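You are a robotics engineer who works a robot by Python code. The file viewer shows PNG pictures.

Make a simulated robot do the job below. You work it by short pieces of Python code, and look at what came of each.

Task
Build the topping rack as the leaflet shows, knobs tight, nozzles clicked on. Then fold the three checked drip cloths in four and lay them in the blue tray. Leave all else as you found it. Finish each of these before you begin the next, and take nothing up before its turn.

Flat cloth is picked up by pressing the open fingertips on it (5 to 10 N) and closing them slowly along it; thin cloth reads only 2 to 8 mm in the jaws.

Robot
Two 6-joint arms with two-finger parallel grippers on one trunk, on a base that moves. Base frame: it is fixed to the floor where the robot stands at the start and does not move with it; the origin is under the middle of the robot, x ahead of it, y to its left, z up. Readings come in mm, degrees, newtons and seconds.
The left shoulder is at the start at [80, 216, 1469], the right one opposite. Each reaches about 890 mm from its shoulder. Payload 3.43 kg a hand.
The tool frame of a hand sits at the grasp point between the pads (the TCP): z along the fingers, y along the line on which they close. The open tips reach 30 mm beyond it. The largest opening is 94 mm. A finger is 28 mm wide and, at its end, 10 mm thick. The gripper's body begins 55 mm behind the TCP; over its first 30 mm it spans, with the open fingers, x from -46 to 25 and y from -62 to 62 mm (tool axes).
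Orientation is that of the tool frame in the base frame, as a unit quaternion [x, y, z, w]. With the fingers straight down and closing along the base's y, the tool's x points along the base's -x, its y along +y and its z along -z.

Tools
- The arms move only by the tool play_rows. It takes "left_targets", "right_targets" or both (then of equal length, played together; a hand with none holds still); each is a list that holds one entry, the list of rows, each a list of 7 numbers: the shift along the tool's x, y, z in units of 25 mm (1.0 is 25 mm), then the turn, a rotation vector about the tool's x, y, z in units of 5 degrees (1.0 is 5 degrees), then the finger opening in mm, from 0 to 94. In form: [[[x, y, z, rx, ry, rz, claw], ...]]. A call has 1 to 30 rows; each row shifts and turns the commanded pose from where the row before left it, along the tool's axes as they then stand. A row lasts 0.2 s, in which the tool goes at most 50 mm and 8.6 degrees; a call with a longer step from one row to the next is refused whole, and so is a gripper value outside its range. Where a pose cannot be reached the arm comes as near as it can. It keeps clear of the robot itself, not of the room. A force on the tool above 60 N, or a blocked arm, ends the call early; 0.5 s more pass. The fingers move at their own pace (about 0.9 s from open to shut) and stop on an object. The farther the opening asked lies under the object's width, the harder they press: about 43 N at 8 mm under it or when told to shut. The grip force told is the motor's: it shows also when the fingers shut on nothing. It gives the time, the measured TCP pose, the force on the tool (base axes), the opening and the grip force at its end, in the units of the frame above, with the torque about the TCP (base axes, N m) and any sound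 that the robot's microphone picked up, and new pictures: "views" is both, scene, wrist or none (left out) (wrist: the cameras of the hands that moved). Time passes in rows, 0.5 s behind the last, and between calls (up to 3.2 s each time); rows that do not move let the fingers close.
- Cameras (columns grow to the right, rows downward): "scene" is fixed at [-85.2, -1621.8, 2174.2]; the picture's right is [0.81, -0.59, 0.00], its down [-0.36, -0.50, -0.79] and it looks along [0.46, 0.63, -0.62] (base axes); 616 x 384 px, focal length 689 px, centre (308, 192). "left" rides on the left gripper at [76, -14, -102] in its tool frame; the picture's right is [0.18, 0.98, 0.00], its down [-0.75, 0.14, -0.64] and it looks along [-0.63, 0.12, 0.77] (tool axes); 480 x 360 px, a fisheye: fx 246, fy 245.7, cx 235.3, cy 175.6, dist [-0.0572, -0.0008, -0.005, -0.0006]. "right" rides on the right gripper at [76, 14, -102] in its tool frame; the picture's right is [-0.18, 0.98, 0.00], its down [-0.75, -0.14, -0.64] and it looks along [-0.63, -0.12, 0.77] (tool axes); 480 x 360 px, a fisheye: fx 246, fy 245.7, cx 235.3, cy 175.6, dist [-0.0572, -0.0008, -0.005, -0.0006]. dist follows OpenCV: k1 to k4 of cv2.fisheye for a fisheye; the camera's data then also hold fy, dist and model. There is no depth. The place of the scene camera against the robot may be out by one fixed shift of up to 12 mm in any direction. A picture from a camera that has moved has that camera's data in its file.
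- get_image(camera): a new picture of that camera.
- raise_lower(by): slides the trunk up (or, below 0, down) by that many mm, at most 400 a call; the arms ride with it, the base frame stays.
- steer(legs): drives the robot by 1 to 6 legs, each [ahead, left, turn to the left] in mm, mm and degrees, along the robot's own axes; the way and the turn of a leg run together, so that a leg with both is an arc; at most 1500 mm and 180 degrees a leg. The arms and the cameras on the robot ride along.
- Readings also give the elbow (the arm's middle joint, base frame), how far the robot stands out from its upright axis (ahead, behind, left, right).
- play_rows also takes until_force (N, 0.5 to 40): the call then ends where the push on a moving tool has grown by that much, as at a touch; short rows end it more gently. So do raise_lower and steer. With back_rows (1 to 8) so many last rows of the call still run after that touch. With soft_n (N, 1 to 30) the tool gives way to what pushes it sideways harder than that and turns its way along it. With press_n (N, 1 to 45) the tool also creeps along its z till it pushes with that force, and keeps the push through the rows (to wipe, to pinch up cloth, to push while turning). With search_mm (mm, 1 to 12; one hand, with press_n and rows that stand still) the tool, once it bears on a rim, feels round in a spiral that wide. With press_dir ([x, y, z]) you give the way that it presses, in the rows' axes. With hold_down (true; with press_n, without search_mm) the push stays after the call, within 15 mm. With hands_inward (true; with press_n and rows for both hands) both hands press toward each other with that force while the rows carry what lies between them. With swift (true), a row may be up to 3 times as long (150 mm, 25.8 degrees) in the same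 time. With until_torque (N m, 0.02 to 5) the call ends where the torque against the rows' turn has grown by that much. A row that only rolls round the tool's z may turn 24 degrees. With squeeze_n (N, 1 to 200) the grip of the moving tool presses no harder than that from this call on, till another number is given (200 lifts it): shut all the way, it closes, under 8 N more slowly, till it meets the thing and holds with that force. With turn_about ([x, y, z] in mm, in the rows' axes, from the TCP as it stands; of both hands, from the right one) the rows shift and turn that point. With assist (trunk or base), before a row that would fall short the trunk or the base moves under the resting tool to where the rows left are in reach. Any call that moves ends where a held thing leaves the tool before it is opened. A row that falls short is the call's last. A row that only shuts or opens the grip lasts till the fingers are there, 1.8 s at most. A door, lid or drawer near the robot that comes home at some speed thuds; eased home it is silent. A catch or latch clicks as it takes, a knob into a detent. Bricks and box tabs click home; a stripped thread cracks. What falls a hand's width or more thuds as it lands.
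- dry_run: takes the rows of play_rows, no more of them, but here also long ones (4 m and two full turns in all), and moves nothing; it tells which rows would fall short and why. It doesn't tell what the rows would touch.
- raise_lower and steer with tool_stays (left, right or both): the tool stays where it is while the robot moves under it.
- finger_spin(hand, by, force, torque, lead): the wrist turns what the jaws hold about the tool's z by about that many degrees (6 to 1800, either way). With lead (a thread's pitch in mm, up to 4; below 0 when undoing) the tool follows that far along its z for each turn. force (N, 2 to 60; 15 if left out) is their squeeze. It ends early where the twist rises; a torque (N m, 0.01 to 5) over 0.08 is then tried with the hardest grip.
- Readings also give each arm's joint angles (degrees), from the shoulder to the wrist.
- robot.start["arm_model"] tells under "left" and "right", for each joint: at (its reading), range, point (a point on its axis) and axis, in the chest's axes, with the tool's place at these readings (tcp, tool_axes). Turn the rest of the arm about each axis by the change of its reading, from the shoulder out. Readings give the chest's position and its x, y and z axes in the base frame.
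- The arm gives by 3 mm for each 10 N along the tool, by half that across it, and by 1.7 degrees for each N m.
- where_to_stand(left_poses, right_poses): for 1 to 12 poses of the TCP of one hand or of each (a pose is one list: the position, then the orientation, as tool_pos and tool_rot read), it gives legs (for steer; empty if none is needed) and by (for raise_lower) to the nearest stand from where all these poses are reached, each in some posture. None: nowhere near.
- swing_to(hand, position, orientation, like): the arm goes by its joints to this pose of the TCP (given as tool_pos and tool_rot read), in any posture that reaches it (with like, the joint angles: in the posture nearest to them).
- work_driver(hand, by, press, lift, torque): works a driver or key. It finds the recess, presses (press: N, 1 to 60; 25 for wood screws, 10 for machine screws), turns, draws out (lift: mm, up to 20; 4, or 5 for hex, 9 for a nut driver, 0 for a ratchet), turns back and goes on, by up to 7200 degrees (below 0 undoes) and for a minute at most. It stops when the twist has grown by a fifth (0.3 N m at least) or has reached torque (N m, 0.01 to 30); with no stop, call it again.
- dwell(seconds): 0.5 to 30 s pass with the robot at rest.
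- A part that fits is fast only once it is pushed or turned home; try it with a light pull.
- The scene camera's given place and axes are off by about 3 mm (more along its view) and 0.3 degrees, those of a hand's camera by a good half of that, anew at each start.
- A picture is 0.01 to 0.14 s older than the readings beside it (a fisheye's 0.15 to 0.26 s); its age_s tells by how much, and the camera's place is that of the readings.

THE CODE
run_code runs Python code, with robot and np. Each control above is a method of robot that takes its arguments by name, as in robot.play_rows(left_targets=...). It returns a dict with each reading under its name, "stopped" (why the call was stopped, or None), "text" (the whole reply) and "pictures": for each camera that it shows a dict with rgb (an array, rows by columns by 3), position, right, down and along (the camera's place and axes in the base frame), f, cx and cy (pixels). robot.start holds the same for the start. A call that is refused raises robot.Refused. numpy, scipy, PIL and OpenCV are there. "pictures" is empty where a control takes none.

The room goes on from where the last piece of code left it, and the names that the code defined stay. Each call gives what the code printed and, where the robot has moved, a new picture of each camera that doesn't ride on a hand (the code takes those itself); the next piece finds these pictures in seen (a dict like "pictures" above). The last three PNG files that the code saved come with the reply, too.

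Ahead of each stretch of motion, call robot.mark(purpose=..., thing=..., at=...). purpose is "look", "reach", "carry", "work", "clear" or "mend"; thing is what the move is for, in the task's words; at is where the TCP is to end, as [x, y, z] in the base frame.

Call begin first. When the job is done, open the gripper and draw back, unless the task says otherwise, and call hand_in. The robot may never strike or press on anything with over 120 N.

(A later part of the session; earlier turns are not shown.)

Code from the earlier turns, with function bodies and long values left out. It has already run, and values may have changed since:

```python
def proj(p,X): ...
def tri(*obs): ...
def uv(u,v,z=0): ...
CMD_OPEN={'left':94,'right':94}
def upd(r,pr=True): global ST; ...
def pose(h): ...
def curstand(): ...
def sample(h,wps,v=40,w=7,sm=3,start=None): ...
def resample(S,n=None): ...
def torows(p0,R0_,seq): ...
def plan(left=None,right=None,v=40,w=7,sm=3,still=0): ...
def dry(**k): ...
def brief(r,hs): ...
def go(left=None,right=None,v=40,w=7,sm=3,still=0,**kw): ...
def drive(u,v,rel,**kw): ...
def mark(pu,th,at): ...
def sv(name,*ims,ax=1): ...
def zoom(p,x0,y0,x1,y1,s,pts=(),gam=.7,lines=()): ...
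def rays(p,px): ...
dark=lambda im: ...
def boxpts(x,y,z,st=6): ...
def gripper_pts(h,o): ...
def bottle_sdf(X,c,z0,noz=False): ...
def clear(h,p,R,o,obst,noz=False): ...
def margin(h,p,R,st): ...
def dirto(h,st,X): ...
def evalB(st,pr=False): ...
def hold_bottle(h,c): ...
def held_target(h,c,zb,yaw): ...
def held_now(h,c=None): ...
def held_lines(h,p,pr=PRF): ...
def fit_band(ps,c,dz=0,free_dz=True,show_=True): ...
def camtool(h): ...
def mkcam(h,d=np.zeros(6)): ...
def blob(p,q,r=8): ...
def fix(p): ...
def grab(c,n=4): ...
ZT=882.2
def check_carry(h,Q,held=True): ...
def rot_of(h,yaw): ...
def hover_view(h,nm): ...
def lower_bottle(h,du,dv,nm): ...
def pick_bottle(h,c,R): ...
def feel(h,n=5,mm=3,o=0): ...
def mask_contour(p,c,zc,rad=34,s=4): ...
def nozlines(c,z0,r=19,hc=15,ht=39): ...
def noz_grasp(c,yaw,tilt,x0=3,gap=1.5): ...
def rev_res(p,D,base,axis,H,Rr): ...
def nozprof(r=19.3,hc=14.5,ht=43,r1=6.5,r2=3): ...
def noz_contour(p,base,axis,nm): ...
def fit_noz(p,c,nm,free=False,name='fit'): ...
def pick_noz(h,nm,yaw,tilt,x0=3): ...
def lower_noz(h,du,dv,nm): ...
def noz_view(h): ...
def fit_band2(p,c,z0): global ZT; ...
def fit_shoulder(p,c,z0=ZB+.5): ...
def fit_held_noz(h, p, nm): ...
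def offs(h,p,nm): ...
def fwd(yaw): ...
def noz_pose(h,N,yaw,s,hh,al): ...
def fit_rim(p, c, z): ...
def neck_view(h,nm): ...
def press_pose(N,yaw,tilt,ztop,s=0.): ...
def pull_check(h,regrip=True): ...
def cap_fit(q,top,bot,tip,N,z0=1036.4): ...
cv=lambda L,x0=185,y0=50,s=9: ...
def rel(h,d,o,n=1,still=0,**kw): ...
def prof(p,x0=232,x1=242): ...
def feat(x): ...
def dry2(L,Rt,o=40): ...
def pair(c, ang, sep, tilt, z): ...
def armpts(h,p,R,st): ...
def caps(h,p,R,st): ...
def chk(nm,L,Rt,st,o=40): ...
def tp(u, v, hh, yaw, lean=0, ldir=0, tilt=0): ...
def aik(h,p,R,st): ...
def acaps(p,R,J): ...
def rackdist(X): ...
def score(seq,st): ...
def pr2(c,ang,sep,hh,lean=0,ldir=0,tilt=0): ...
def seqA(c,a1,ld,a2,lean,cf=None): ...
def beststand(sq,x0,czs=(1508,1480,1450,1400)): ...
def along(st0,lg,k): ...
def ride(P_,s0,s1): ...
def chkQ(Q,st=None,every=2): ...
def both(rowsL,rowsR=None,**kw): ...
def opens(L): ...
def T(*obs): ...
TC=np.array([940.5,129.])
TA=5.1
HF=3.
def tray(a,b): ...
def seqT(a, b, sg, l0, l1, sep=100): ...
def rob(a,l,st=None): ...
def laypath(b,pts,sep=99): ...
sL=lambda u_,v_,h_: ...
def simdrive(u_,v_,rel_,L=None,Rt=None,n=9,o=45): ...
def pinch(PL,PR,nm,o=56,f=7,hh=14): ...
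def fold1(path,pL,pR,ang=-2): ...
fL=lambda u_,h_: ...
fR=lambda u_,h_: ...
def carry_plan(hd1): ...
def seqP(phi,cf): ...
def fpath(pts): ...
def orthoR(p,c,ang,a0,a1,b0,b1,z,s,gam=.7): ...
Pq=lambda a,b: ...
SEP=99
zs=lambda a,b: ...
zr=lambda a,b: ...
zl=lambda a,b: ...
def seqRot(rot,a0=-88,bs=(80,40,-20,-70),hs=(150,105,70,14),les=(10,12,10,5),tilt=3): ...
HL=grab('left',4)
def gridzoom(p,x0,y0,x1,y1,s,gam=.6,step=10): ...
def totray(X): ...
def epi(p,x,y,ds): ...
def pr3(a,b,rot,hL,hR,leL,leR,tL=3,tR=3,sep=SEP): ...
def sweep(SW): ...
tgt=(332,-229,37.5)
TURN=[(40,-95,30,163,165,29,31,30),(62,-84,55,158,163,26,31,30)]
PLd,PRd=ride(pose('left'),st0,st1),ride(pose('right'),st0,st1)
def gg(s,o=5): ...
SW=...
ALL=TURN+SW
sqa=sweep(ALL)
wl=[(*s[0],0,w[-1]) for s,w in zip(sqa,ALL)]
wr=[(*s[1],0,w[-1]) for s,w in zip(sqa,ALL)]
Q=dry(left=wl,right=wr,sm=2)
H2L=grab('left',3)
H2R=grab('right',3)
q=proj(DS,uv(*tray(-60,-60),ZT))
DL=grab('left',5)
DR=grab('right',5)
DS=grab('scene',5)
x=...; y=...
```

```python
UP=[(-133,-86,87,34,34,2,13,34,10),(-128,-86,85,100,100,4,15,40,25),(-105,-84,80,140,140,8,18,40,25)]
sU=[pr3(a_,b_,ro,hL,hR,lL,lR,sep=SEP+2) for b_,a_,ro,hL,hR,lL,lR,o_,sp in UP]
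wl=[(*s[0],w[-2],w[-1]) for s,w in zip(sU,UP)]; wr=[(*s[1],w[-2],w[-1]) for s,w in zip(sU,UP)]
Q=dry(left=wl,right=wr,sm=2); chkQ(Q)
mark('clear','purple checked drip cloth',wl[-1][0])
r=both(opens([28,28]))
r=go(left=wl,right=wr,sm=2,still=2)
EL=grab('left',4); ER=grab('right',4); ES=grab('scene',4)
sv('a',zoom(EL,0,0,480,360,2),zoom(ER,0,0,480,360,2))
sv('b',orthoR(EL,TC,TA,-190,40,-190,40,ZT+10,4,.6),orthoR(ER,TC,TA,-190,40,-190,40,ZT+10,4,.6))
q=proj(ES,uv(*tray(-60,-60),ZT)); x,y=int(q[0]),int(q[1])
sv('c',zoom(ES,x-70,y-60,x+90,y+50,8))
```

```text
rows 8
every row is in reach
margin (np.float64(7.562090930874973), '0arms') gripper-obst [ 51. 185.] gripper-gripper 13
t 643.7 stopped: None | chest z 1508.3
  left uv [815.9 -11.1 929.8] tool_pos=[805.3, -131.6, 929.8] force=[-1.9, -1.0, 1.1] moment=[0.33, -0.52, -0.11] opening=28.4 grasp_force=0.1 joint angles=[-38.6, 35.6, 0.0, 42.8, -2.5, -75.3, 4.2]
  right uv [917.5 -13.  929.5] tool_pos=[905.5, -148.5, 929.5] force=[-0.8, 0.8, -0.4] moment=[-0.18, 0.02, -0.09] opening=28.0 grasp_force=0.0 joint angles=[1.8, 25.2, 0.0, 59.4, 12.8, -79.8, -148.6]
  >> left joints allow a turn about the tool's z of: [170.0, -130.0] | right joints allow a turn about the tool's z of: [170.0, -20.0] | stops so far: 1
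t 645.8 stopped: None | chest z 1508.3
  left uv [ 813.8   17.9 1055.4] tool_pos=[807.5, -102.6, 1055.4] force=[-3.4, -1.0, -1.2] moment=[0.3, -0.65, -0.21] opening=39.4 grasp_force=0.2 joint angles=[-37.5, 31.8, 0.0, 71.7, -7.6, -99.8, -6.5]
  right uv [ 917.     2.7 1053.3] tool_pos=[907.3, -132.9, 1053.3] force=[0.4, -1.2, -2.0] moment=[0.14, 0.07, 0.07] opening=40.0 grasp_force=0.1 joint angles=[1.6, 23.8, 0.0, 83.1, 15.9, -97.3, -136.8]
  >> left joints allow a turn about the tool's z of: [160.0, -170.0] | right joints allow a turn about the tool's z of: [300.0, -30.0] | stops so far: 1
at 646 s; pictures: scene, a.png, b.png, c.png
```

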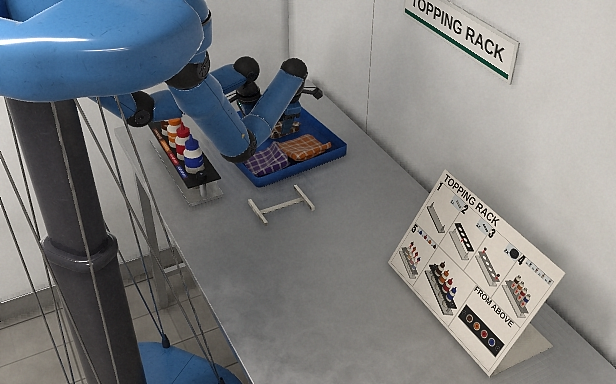

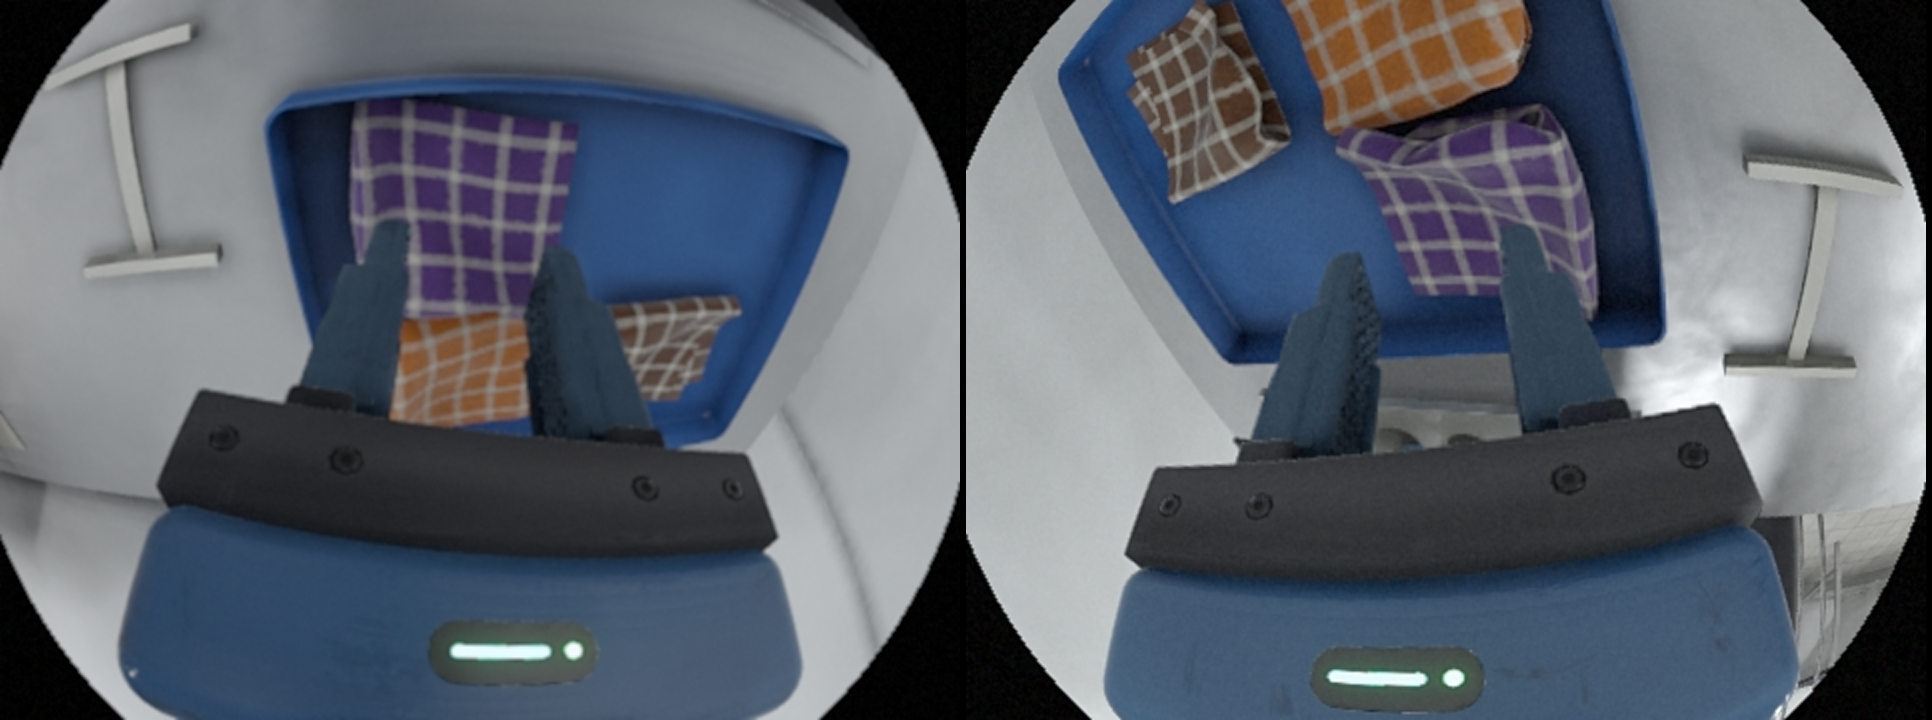

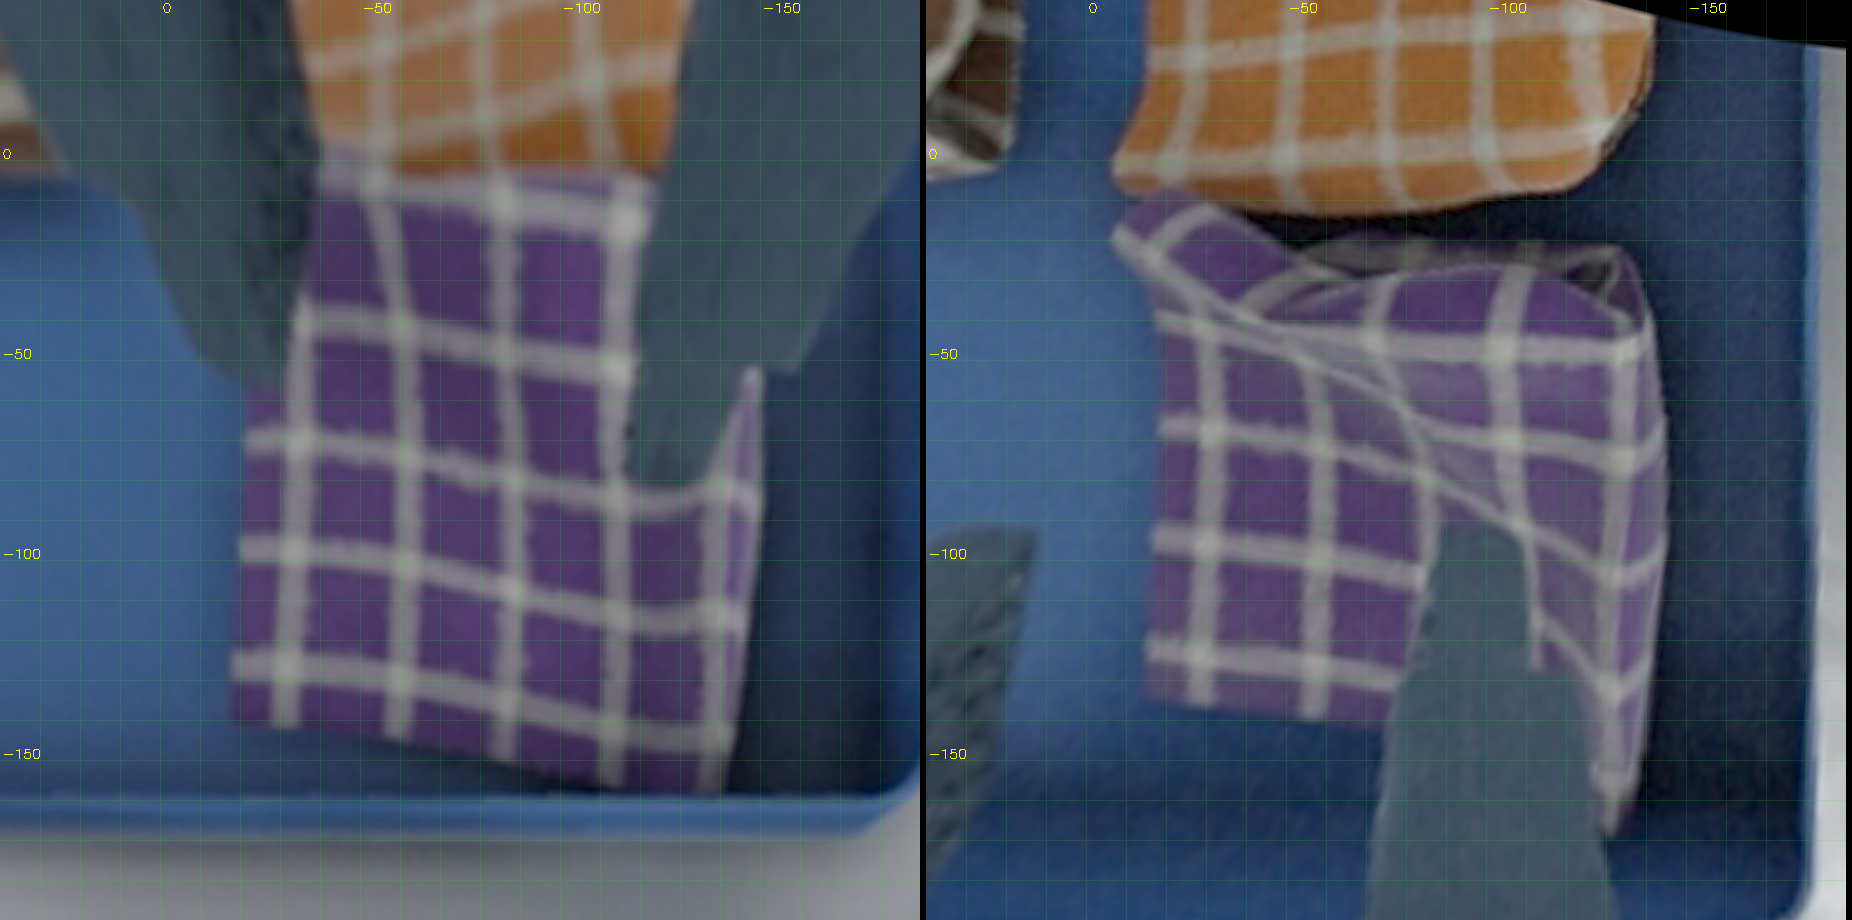

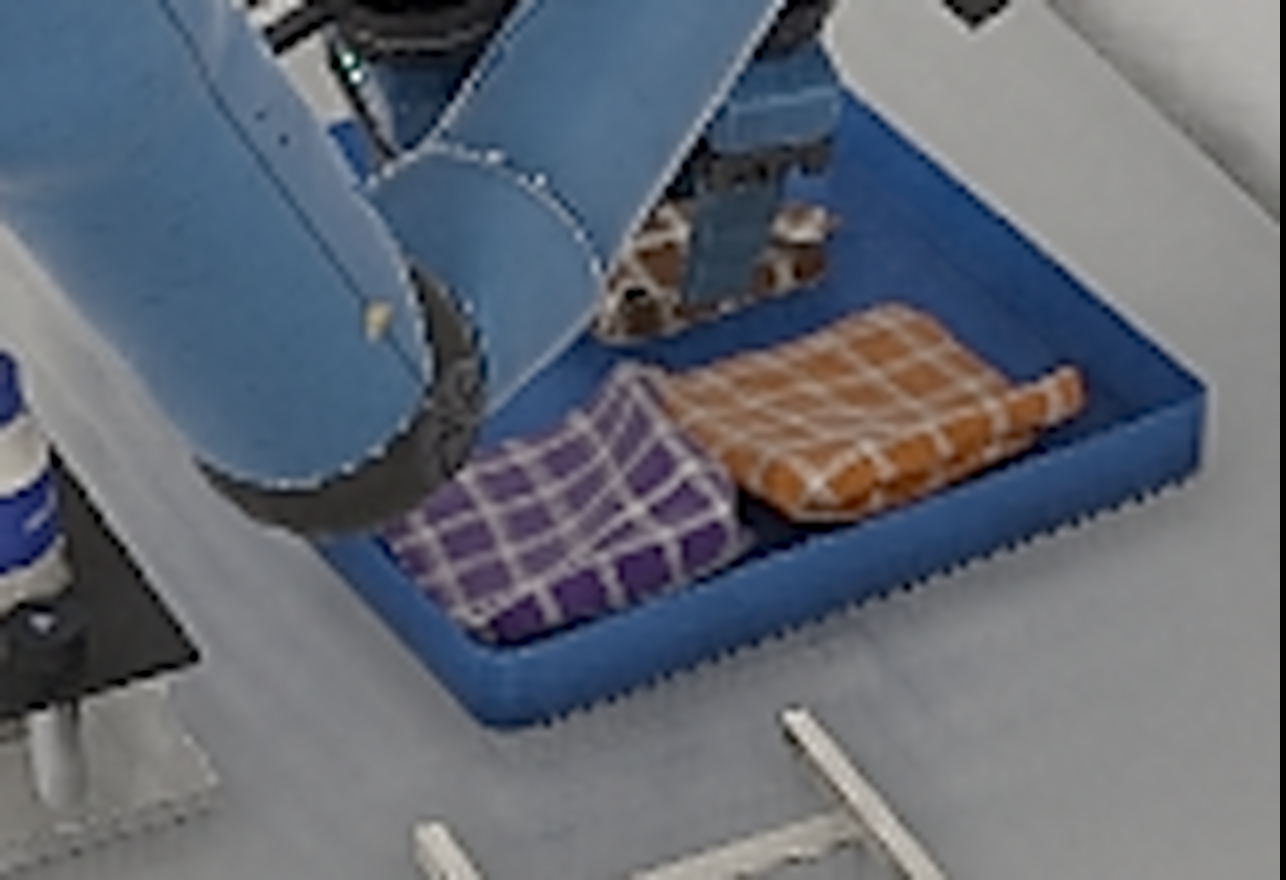

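```python
sv('a',gridzoom(EL,165,40,300,170,7,gam=.55),gridzoom(ER,175,40,325,170,6,gam=.55))
sv('b',gridzoom(ES,238,135,300,182,18))
def iv(x,y,which):
    # invert the ortho picture b (4 px/mm) to a camera pixel
    p=EL if which=='L' else ER; x=x-(0 if which=='L' else 926)
    a_=40-(y+.5)/4; b_=40-(x+.5)/4; return (p,*proj(p,uv(*tray(a_,b_),ZT+10)))
for nm,l,r_ in (('near free corner',(232,720),(1145,692)),('s1/t1',(286,665),(1203,652)),('s1/t2',(294,548),(1207,538)),('s1/t3',(300,437),(1210,428)),('s1/t4',(305,322),(1212,325)),('s1/t5',(373,182),(1158,258)),('s2/t4',(400,330),(1300,355)),('s3/t4',(504,357),(1408,410)),('s4/t4',(614,372),(1508,437)),('s3/t5',(503,205),(1378,340)),('s4/t5',(628,215),(1503,345)),('s5/t2',(714,618),(1613,575)),('s5/t3',(718,495),(1620,455)),('s5/t1',(714,738),(1610,690))):
    X,e=tri(iv(*l,'L'),iv(*r_,'R')); print(nm,totray(X).round(1),e)
```

```text
near free corner [-137.5  -14.1    0.4] [[1.3, 0.5], [2.1, -0.4]]
s1/t1 [-125.   -29.7    4.1] [[0.8, 0.3], [1.4, -0.2]]
s1/t2 [-95.7 -31.8   5. ] [[0.9, 0.3], [1.8, -0.3]]
s1/t3 [-67.9 -33.3   5.6] [[1.0, 0.4], [2.1, -0.4]]
s1/t4 [-41.1 -35.5   8.6] [[0.9, 0.4], [2.1, -0.4]]
s1/t5 [-21.2 -51.7  32.3] [[5.5, 3.0], [14.4, -1.6]]
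s2/t4 [-46.7 -60.1  13.9] [[1.1, 0.4], [2.4, -0.3]]
s3/t4 [-57.6 -86.8  19.6] [[0.5, 0.1], [1.0, -0.1]]
s4/t4 [ -62.9 -112.4   22.6] [[0.9, 0.2], [2.1, -0.0]]
s3/t5 [-35.3 -88.   37. ] [[0.8, 0.2], [1.9, -0.2]]
s4/t5 [ -36.8 -115.4   36.1] [[1.0, 0.2], [2.4, -0.1]]
s5/t2 [-110.3 -136.3   -1.3] [[2.7, 0.4], [5.1, 0.6]]
s5/t3 [ -78.8 -137.6   -0.8] [[2.3, 0.4], [4.9, 0.5]]
s5/t1 [-140.9 -136.    -2.1] [[3.2, 0.5], [5.3, 0.8]]
at 646 s; pictures: a.png, b.png
```

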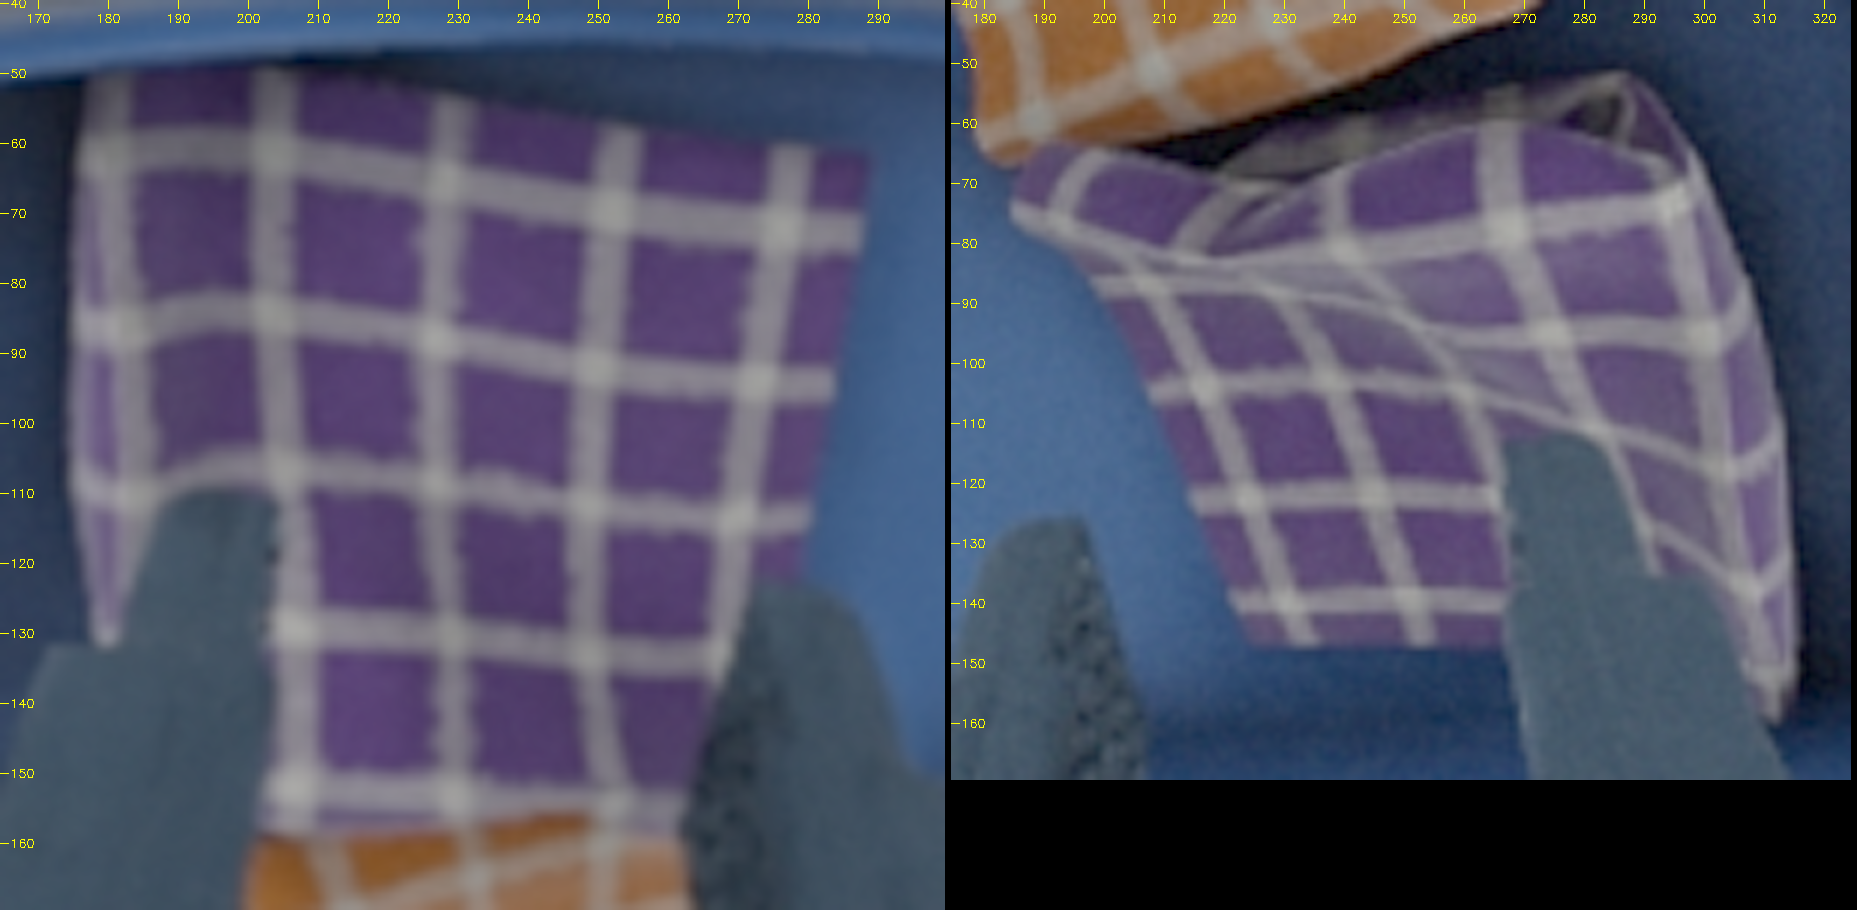

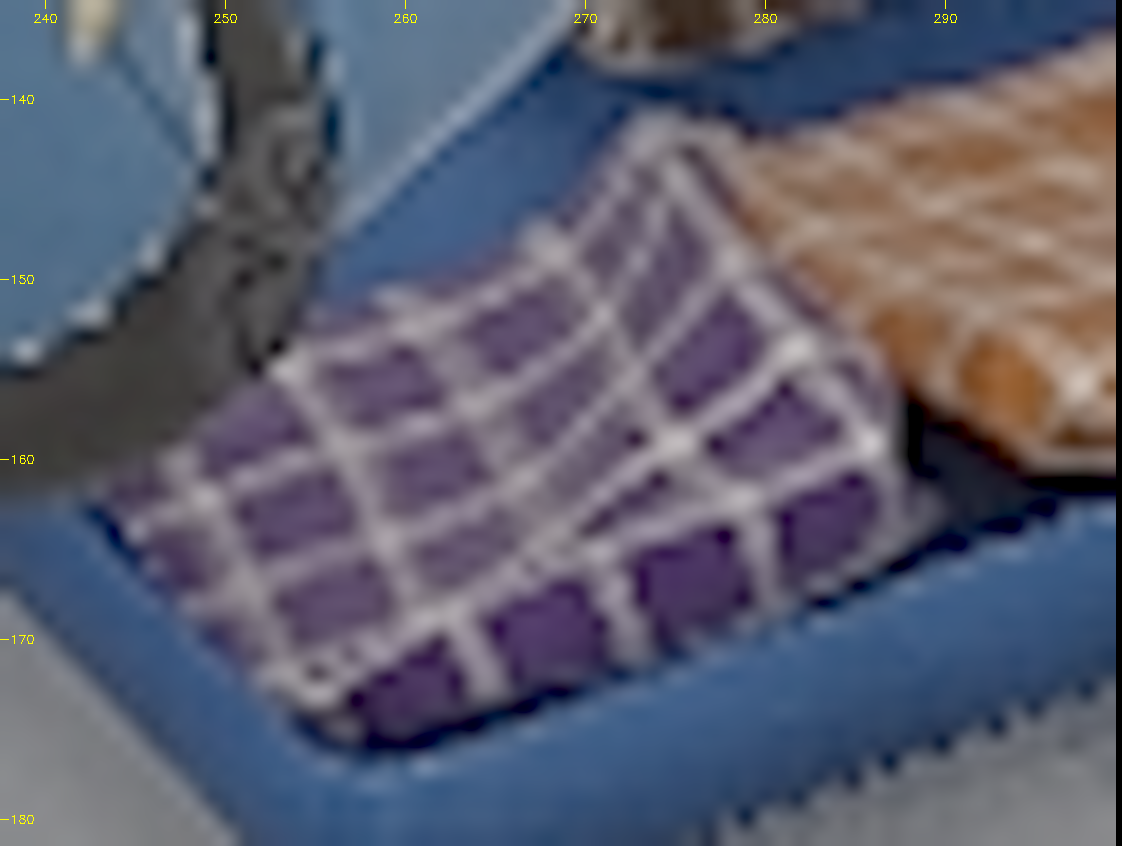

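```python
sv('a',orthoR(H2L,TC,TA,-30,170,-20,190,ZT+8,4.4,.55),orthoR(ER,TC,TA,-30,170,-20,190,ZT+8,4.4,.55))
sv('b',gridzoom(H2L,222,5,322,120,8,gam=.55),gridzoom(ER,72,0,172,110,8,gam=.55))
sv('c',orthoR(HL,TC,TA,-30,170,-170,20,ZT+8,4.4,.55),orthoR(H2R,TC,TA,-30,170,-170,20,ZT+8,4.4,.55))
print(totray(np.array(H2L['position'])),totray(np.array(ER['position'])))
```

```text
[-184.8  137.1  267.9] [  38.5 -179.   254.5]
at 646 s; pictures: a.png, b.png, c.png
```

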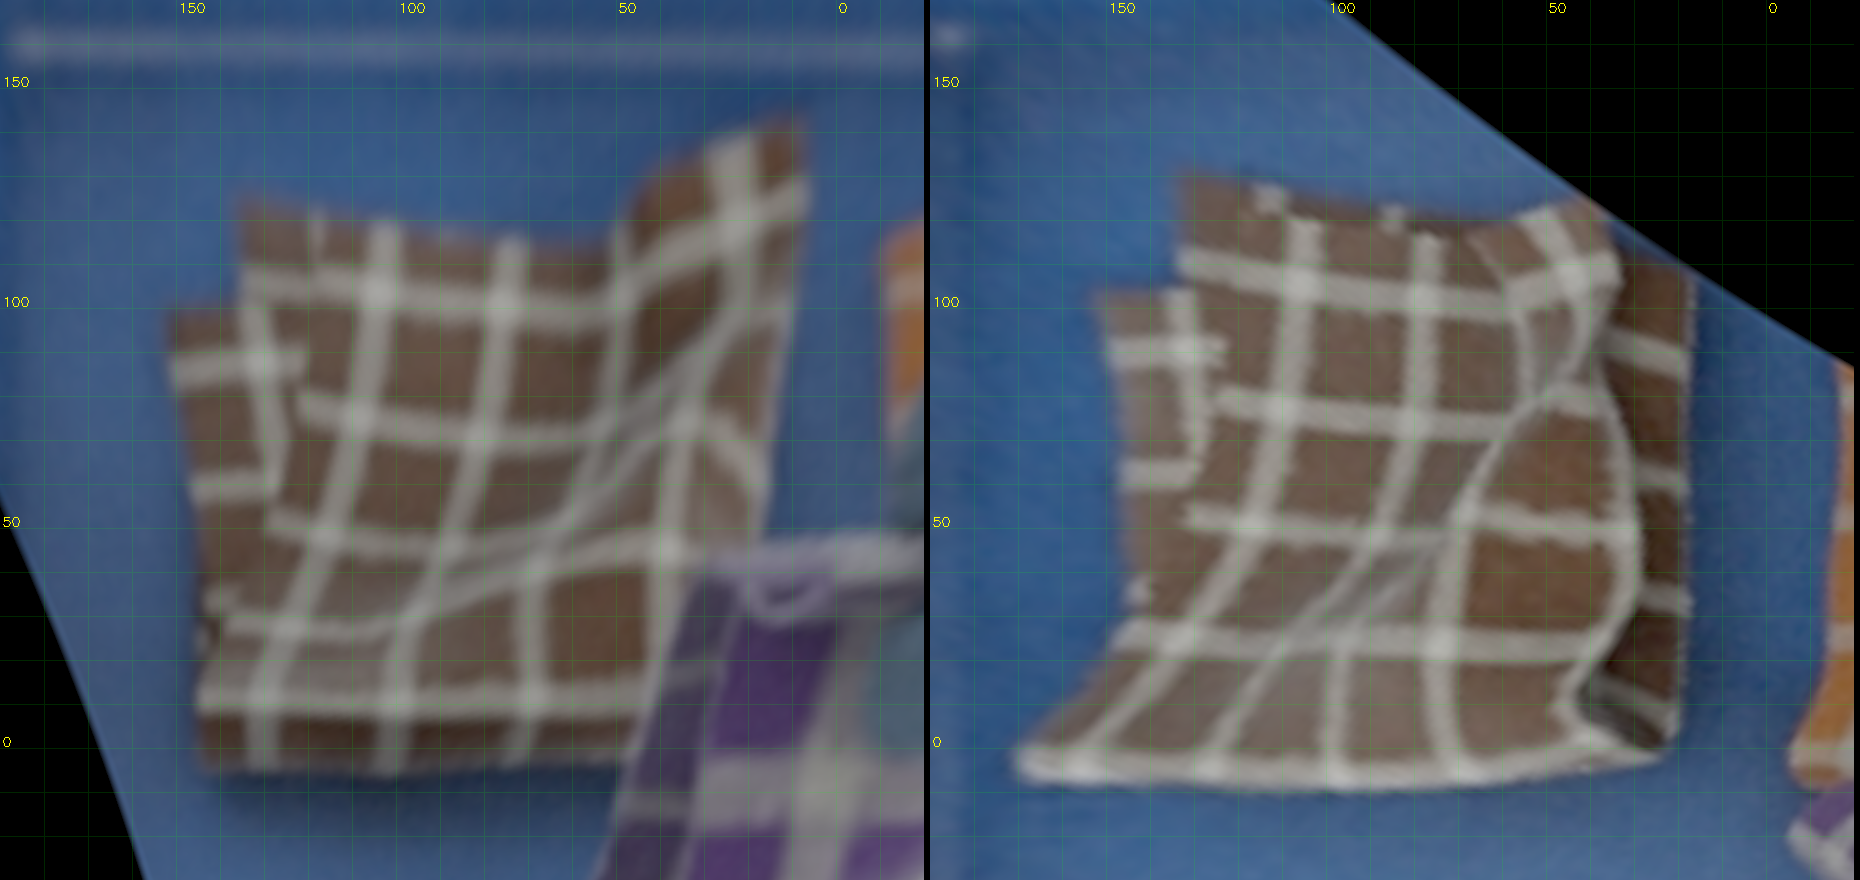

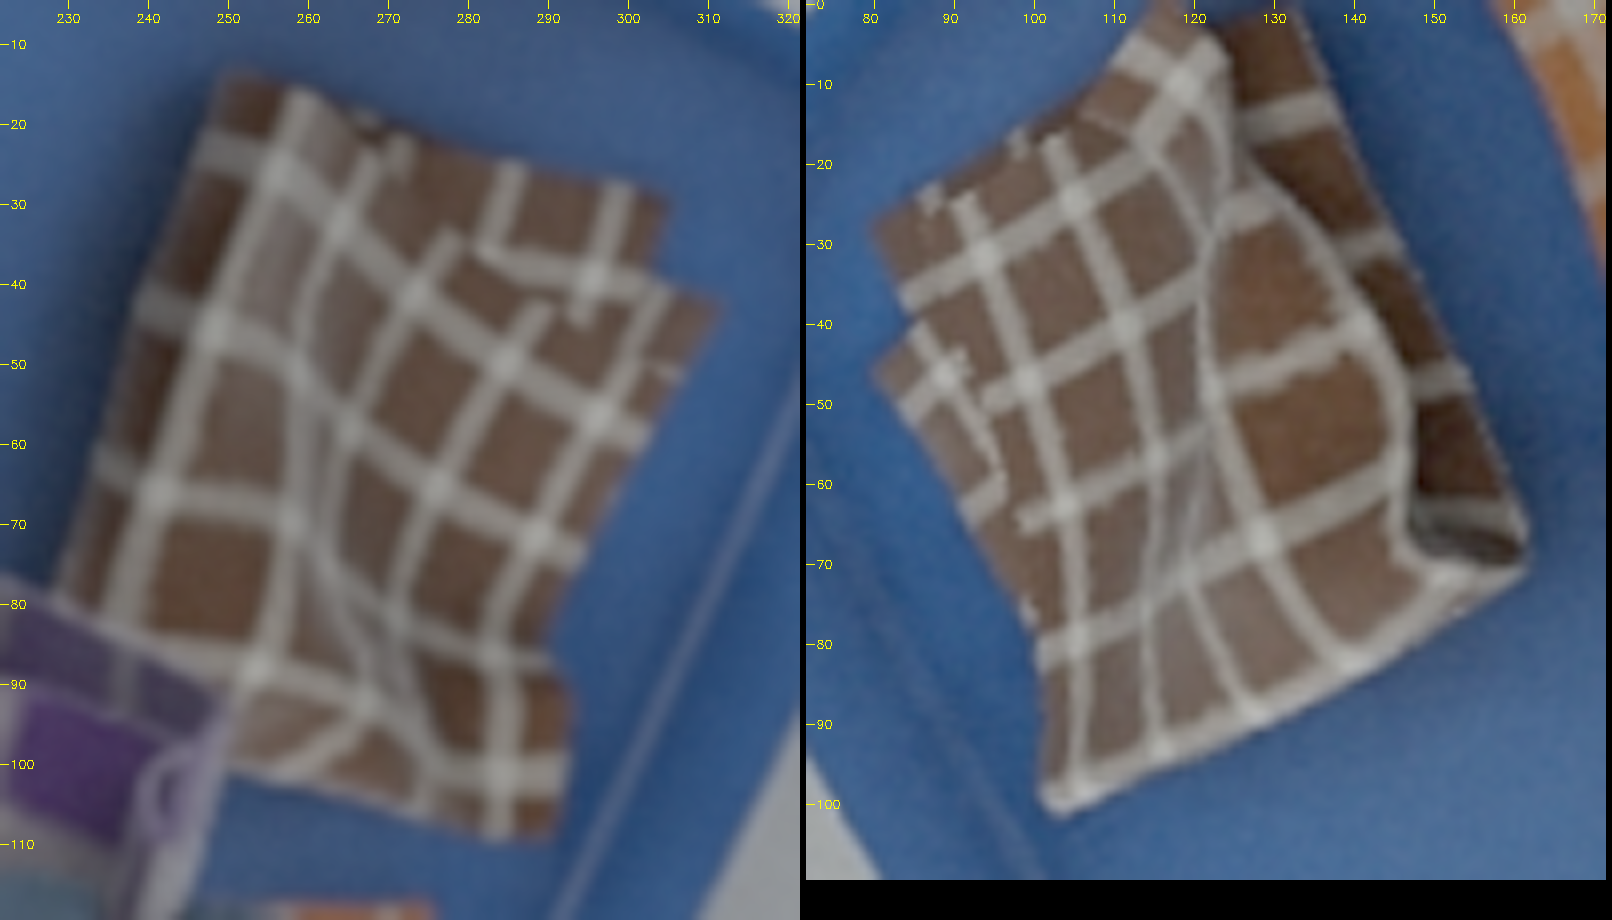

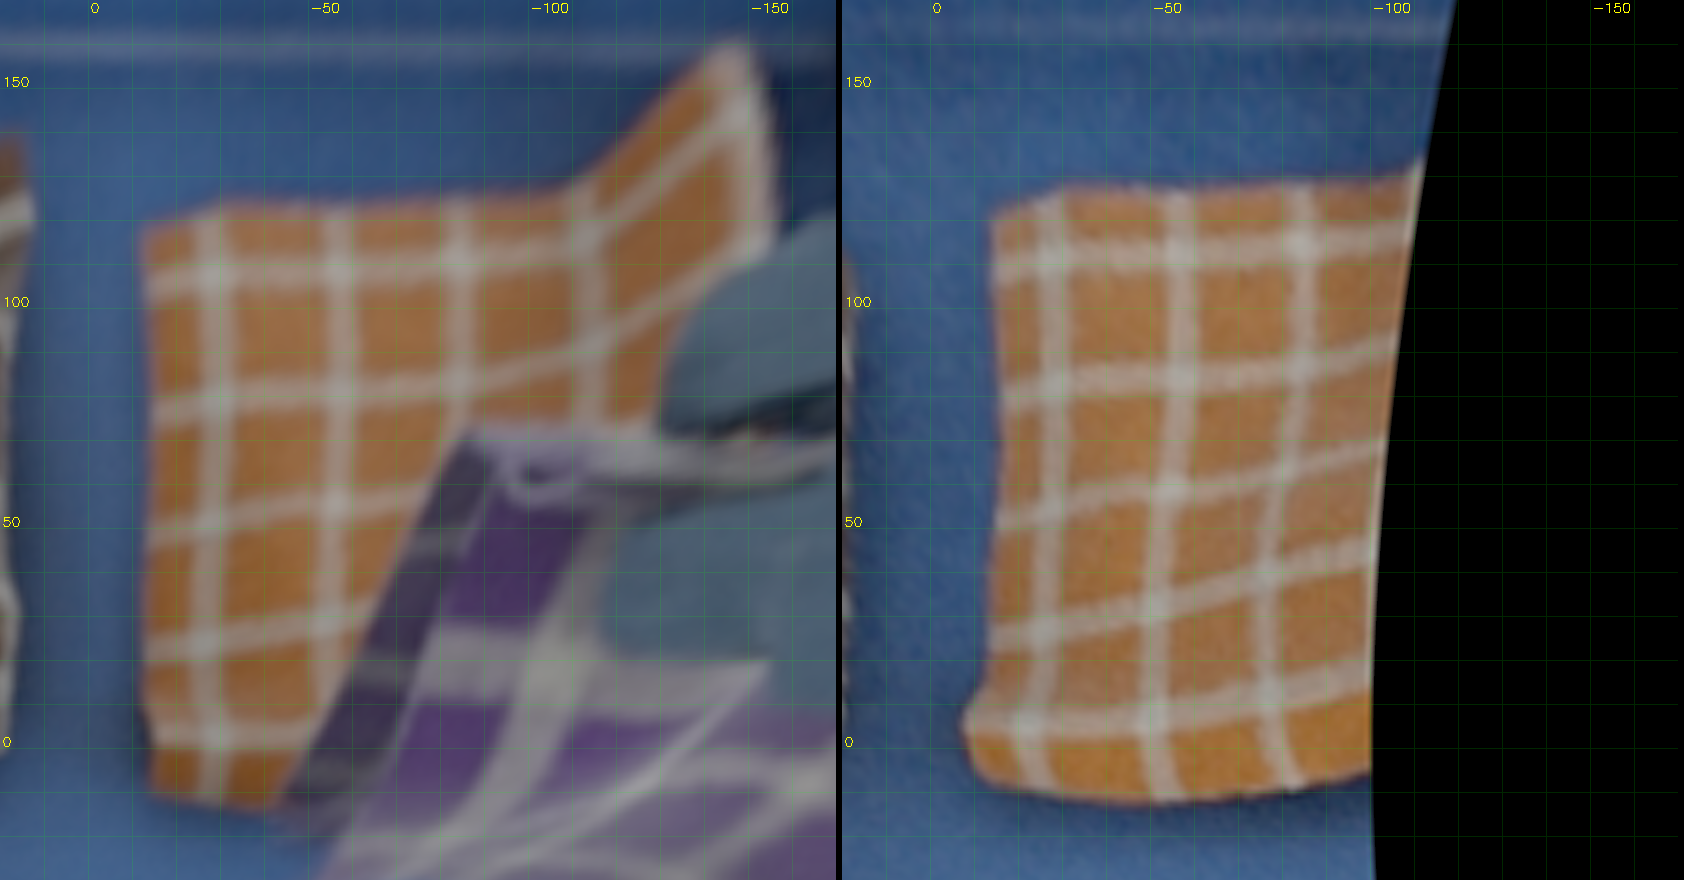

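```python
st=curstand()
for le in (8,12,16,20):
    P=tp(*tray(-36,-86),HF+9,TA+177,le,180+TA,0); print(le,score([(None,P)],st))
for le in (20,30,40):
    for (u_,v_,h_,yw) in ((770,110,260,-20),(760,110,280,-40),(780,130,250,-10)):
        P=tp(u_,v_,h_,yw,le,195,0); print('L',le,(u_,v_,h_,yw),score([(P,None)],st), round(rackdist(gripper_pts('left',70)[::5]@P[1].T+P[0]).min()))
```

```text
8 (np.float64(10.580846302789958), '0rj4lo')
12 (np.float64(12.632521636815447), '0rj4lo')
16 (np.float64(14.238030165264707), '0rj4lo')
20 (np.float64(15.474269495054237), '0rj4lo')
L 20 (770, 110, 260, -20) (np.float64(4.2159950175486784), '0lj6') 127
L 20 (760, 110, 280, -40) (np.float64(0.21236375747508873), '0lj6') 120
L 20 (780, 130, 250, -10) (np.float64(7.055656581113439), '0lj6') 132
L 30 (770, 110, 260, -20) (np.float64(14.166934611263898), '0lj6') 119
L 30 (760, 110, 280, -40) (np.float64(10.091203648537999), '0lj6') 113
L 30 (780, 130, 250, -10) (np.float64(16.87227223735117), '0lj6') 107
L 40 (770, 110, 260, -20) (np.float64(25.96937265341164), '0lj4hi') 94
L 40 (760, 110, 280, -40) (np.float64(22.15687883831781), '0lj6') 106
L 40 (780, 130, 250, -10) (np.float64(28.80377947844123), '0lj6') 81
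at 646 s; pictures: none, as the robot has not moved
```

```python
pat=lambda a_,b_,h_,le=8,ro=177: tp(*tray(a_,b_),HF+h_,TA+ro,le,180+TA,0)
wl=[(*tp(800,75,200,-5,12,230,2),55,40),(*tp(778,120,250,-10,27,195,0),70,25),(None,None,70,25)]
wr=[(*pat(-36,-92,95,10,174),44,18),(*pat(-37,-86,45),44,18),(*pat(-37,-86,8),44,10)]
Q=dry(left=wl[:2],right=wr,sm=2); chkQ(Q)
for i in range(len(Q['left'])):
    s=(Q['left'][i][:2],Q['right'][i][:2]); print(i,score([s],st),gg(s,55),totray(s[1][0]+s[1][1][:,2]*30).round())
```

```text
rows 11
right hand would fall short: row 4 (row 4: the arm would meet the other arm; short by 14.0 mm and 4.0 degrees; no clear posture reaches the last pose from here; it does with the base 71.0 mm ahead and 71.0 to the left and the trunk moved by -150.0; it does with the tool turned by [30.0, -3.0, 4.0] degrees about the base axes; with assist the robot looks for a place from which the rows are in reach)
margin (np.float64(-2.860279899478563), '3arms') gripper-obst [ 96. 156.] gripper-gripper 8
0 (np.float64(11.70901387976982), '0arms') 17 [ -35. -111.  132.]
1 (np.float64(5.845990592178353), '0arms') 11 [ -35. -104.  118.]
2 (np.float64(-0.5916457550505854), '0arms') 12 [-36. -97. 104.]
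3 (np.float64(-2.860279899478563), '0arms') 26 [-36. -92.  90.]
4 (np.float64(6.232478665638958), '0arms') 27 [-36. -89.  73.]
5 (np.float64(9.341458751192206), '0lj6') 32 [-37. -87.  56.]
6 (np.float64(10.066364615889555), '0lj6') 44 [-37. -86.  42.]
7 (np.float64(10.900195871656763), '0lj6') 57 [-37. -86.  32.]
8 (np.float64(11.828070781719035), '0lj6') 72 [-37. -86.  22.]
9 (np.float64(11.335265457030946), '0rj4lo') 88 [-37. -86.  13.]
10 (np.float64(10.584735447275243), '0rj4lo') 97 [-37. -86.   8.]
at 646 s; pictures: scene
```

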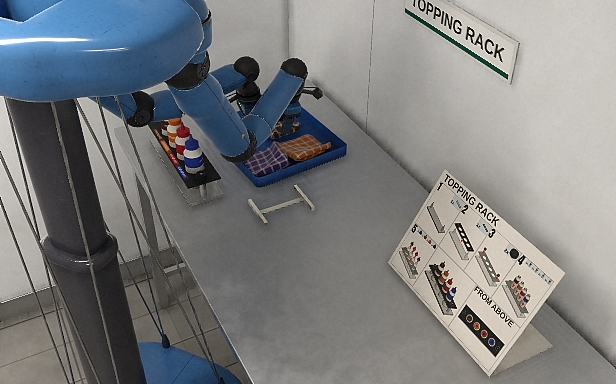

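```python
def plan2(wl,wr,sm=2):
    Q={h:resample(sample(h,w,40,7,sm)) for h,w in (('left',wl),('right',wr)) if w}
    n=max(len(q) for q in Q.values())
    for h in Q: Q[h]=Q[h]+[Q[h][-1]]*(n-len(Q[h]))
    return {h+'_targets':[torows(*pose(h),Q[h])] for h in Q},Q
wl=[(*tp(803,95,175,-5,6,215,2),55,32),(*tp(782,150,235,-10,24,190,0),70,32)]
wr=[(*tp(*tray(-35,-104),HF+110,TA+172,17,180+TA+75,2),44,12),(*pat(-37,-87,48),44,20),(*pat(-37,-86,8),44,11)]
A,Q=plan2(wl,wr); print(robot.dry_run(**A)['text']); chkQ(Q)
for i in range(len(Q['left'])):
    s=(Q['left'][i][:2],Q['right'][i][:2]); print(i,score([s],st),gg(s,55),totray(s[1][0]+s[1][1][:,2]*30).round())
```

```text
every row is in reach
margin (np.float64(10.584735447275243), '10rj4lo') gripper-obst [ 94. 156.] gripper-gripper 19
0 (np.float64(13.485165279381533), '0lj6') 18 [ -35. -112.  134.]
1 (np.float64(12.19626789950371), '0lj6') 25 [ -35. -109.  123.]
2 (np.float64(11.030683046848694), '0lj6') 30 [ -35. -105.  112.]
3 (np.float64(10.664711428740404), '0lj6') 37 [ -35. -100.   96.]
4 (np.float64(11.472186303762072), '0lj6') 55 [-36. -95.  78.]
5 (np.float64(12.787765209112479), '0lj6') 54 [-37. -90.  60.]
6 (np.float64(13.591854543259217), '0lj6') 62 [-37. -87.  45.]
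7 (np.float64(13.591854543259217), '0lj6') 67 [-37. -87.  34.]
8 (np.float64(12.998484372113893), '0rj4lo') 73 [-37. -86.  24.]
9 (np.float64(11.429979719974824), '0rj4lo') 81 [-37. -86.  13.]
10 (np.float64(10.584735447275243), '0rj4lo') 85 [-37. -86.   8.]
at 646 s; pictures: scene
```

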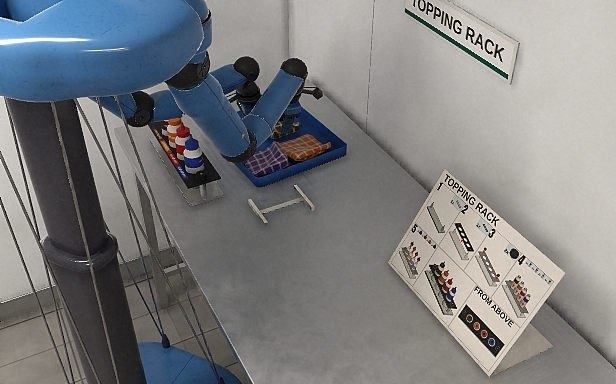

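```python
mark('work','purple checked drip cloth',wr[-1][0])
r=robot.play_rows(**A); upd(r,False); CMD_OPEN['left']=70; CMD_OPEN['right']=44; brief(r,['left','right'])
PR_=grab('right',2)
wr=[(*pat(-37,-86,45),44,14),(*pat(-40,-92,100,9,172),50,25),(*pat(-48,-105,150,12,160),60,25)]
Q=plan(None,wr,sm=2)[1]; chkQ(Q)
if not r['stopped']:
    mark('clear','purple checked drip cloth',wr[-1][0])
    r=go(right=wr,sm=2,still=2)
FL=grab('left',4); FR=grab('right',4); FS=grab('scene',4)
sv('a',zoom(PR_,0,0,480,360,2),zoom(FR,0,0,480,360,2))
sv('b',orthoR(FL,TC,TA,-190,40,-190,40,ZT+10,4,.6),orthoR(FR,TC,TA,-190,40,-190,40,ZT+10,4,.6))
sv('c',gridzoom(ES,238,130,300,182,15),gridzoom(FS,238,130,300,182,15))
```

```text
t 648.4 stopped: None | chest z 1508.3
  left uv [ 770.2  147.1 1145.4] tool_pos=[783.5, 31.6, 1145.4] force=[-0.9, 1.0, 1.9] moment=[0.15, -0.18, -0.01] opening=70.4 grasp_force=0.1 joint angles=[-19.5, 21.4, 0.0, 103.0, 2.8, -100.7, -26.8]
  right uv [907.6  40.2 922.7] tool_pos=[903.6, -94.4, 922.7] force=[-0.5, -0.8, 0.5] moment=[0.13, -0.19, 0.2] opening=43.0 grasp_force=0.0 joint angles=[-10.1, 31.6, 0.0, 48.1, -5.7, -74.0, -133.2]
  >> left joints allow a turn about the tool's z of: [140.0, -190.0] | right joints allow a turn about the tool's z of: [300.0, -40.0] | stops so far: 1
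margin (np.float64(11.509604103812222), '0rj4lo') gripper-obst [158.] gripper-gripper 54
t 651.5 stopped: None | chest z 1508.3
  right uv [ 896.3   19.5 1064.2] tool_pos=[889.3, -113.2, 1064.2] force=[-0.1, 0.6, -0.7] moment=[-0.12, -0.19, 0.09] opening=61.1 grasp_force=0.1 joint angles=[-10.4, 24.0, 0.0, 85.7, -8.0, -100.5, -119.5]
  >> right joints allow a turn about the tool's z of: [290.0, -50.0] | stops so far: 1
at 651 s; pictures: scene, a.png, b.png, c.png
```

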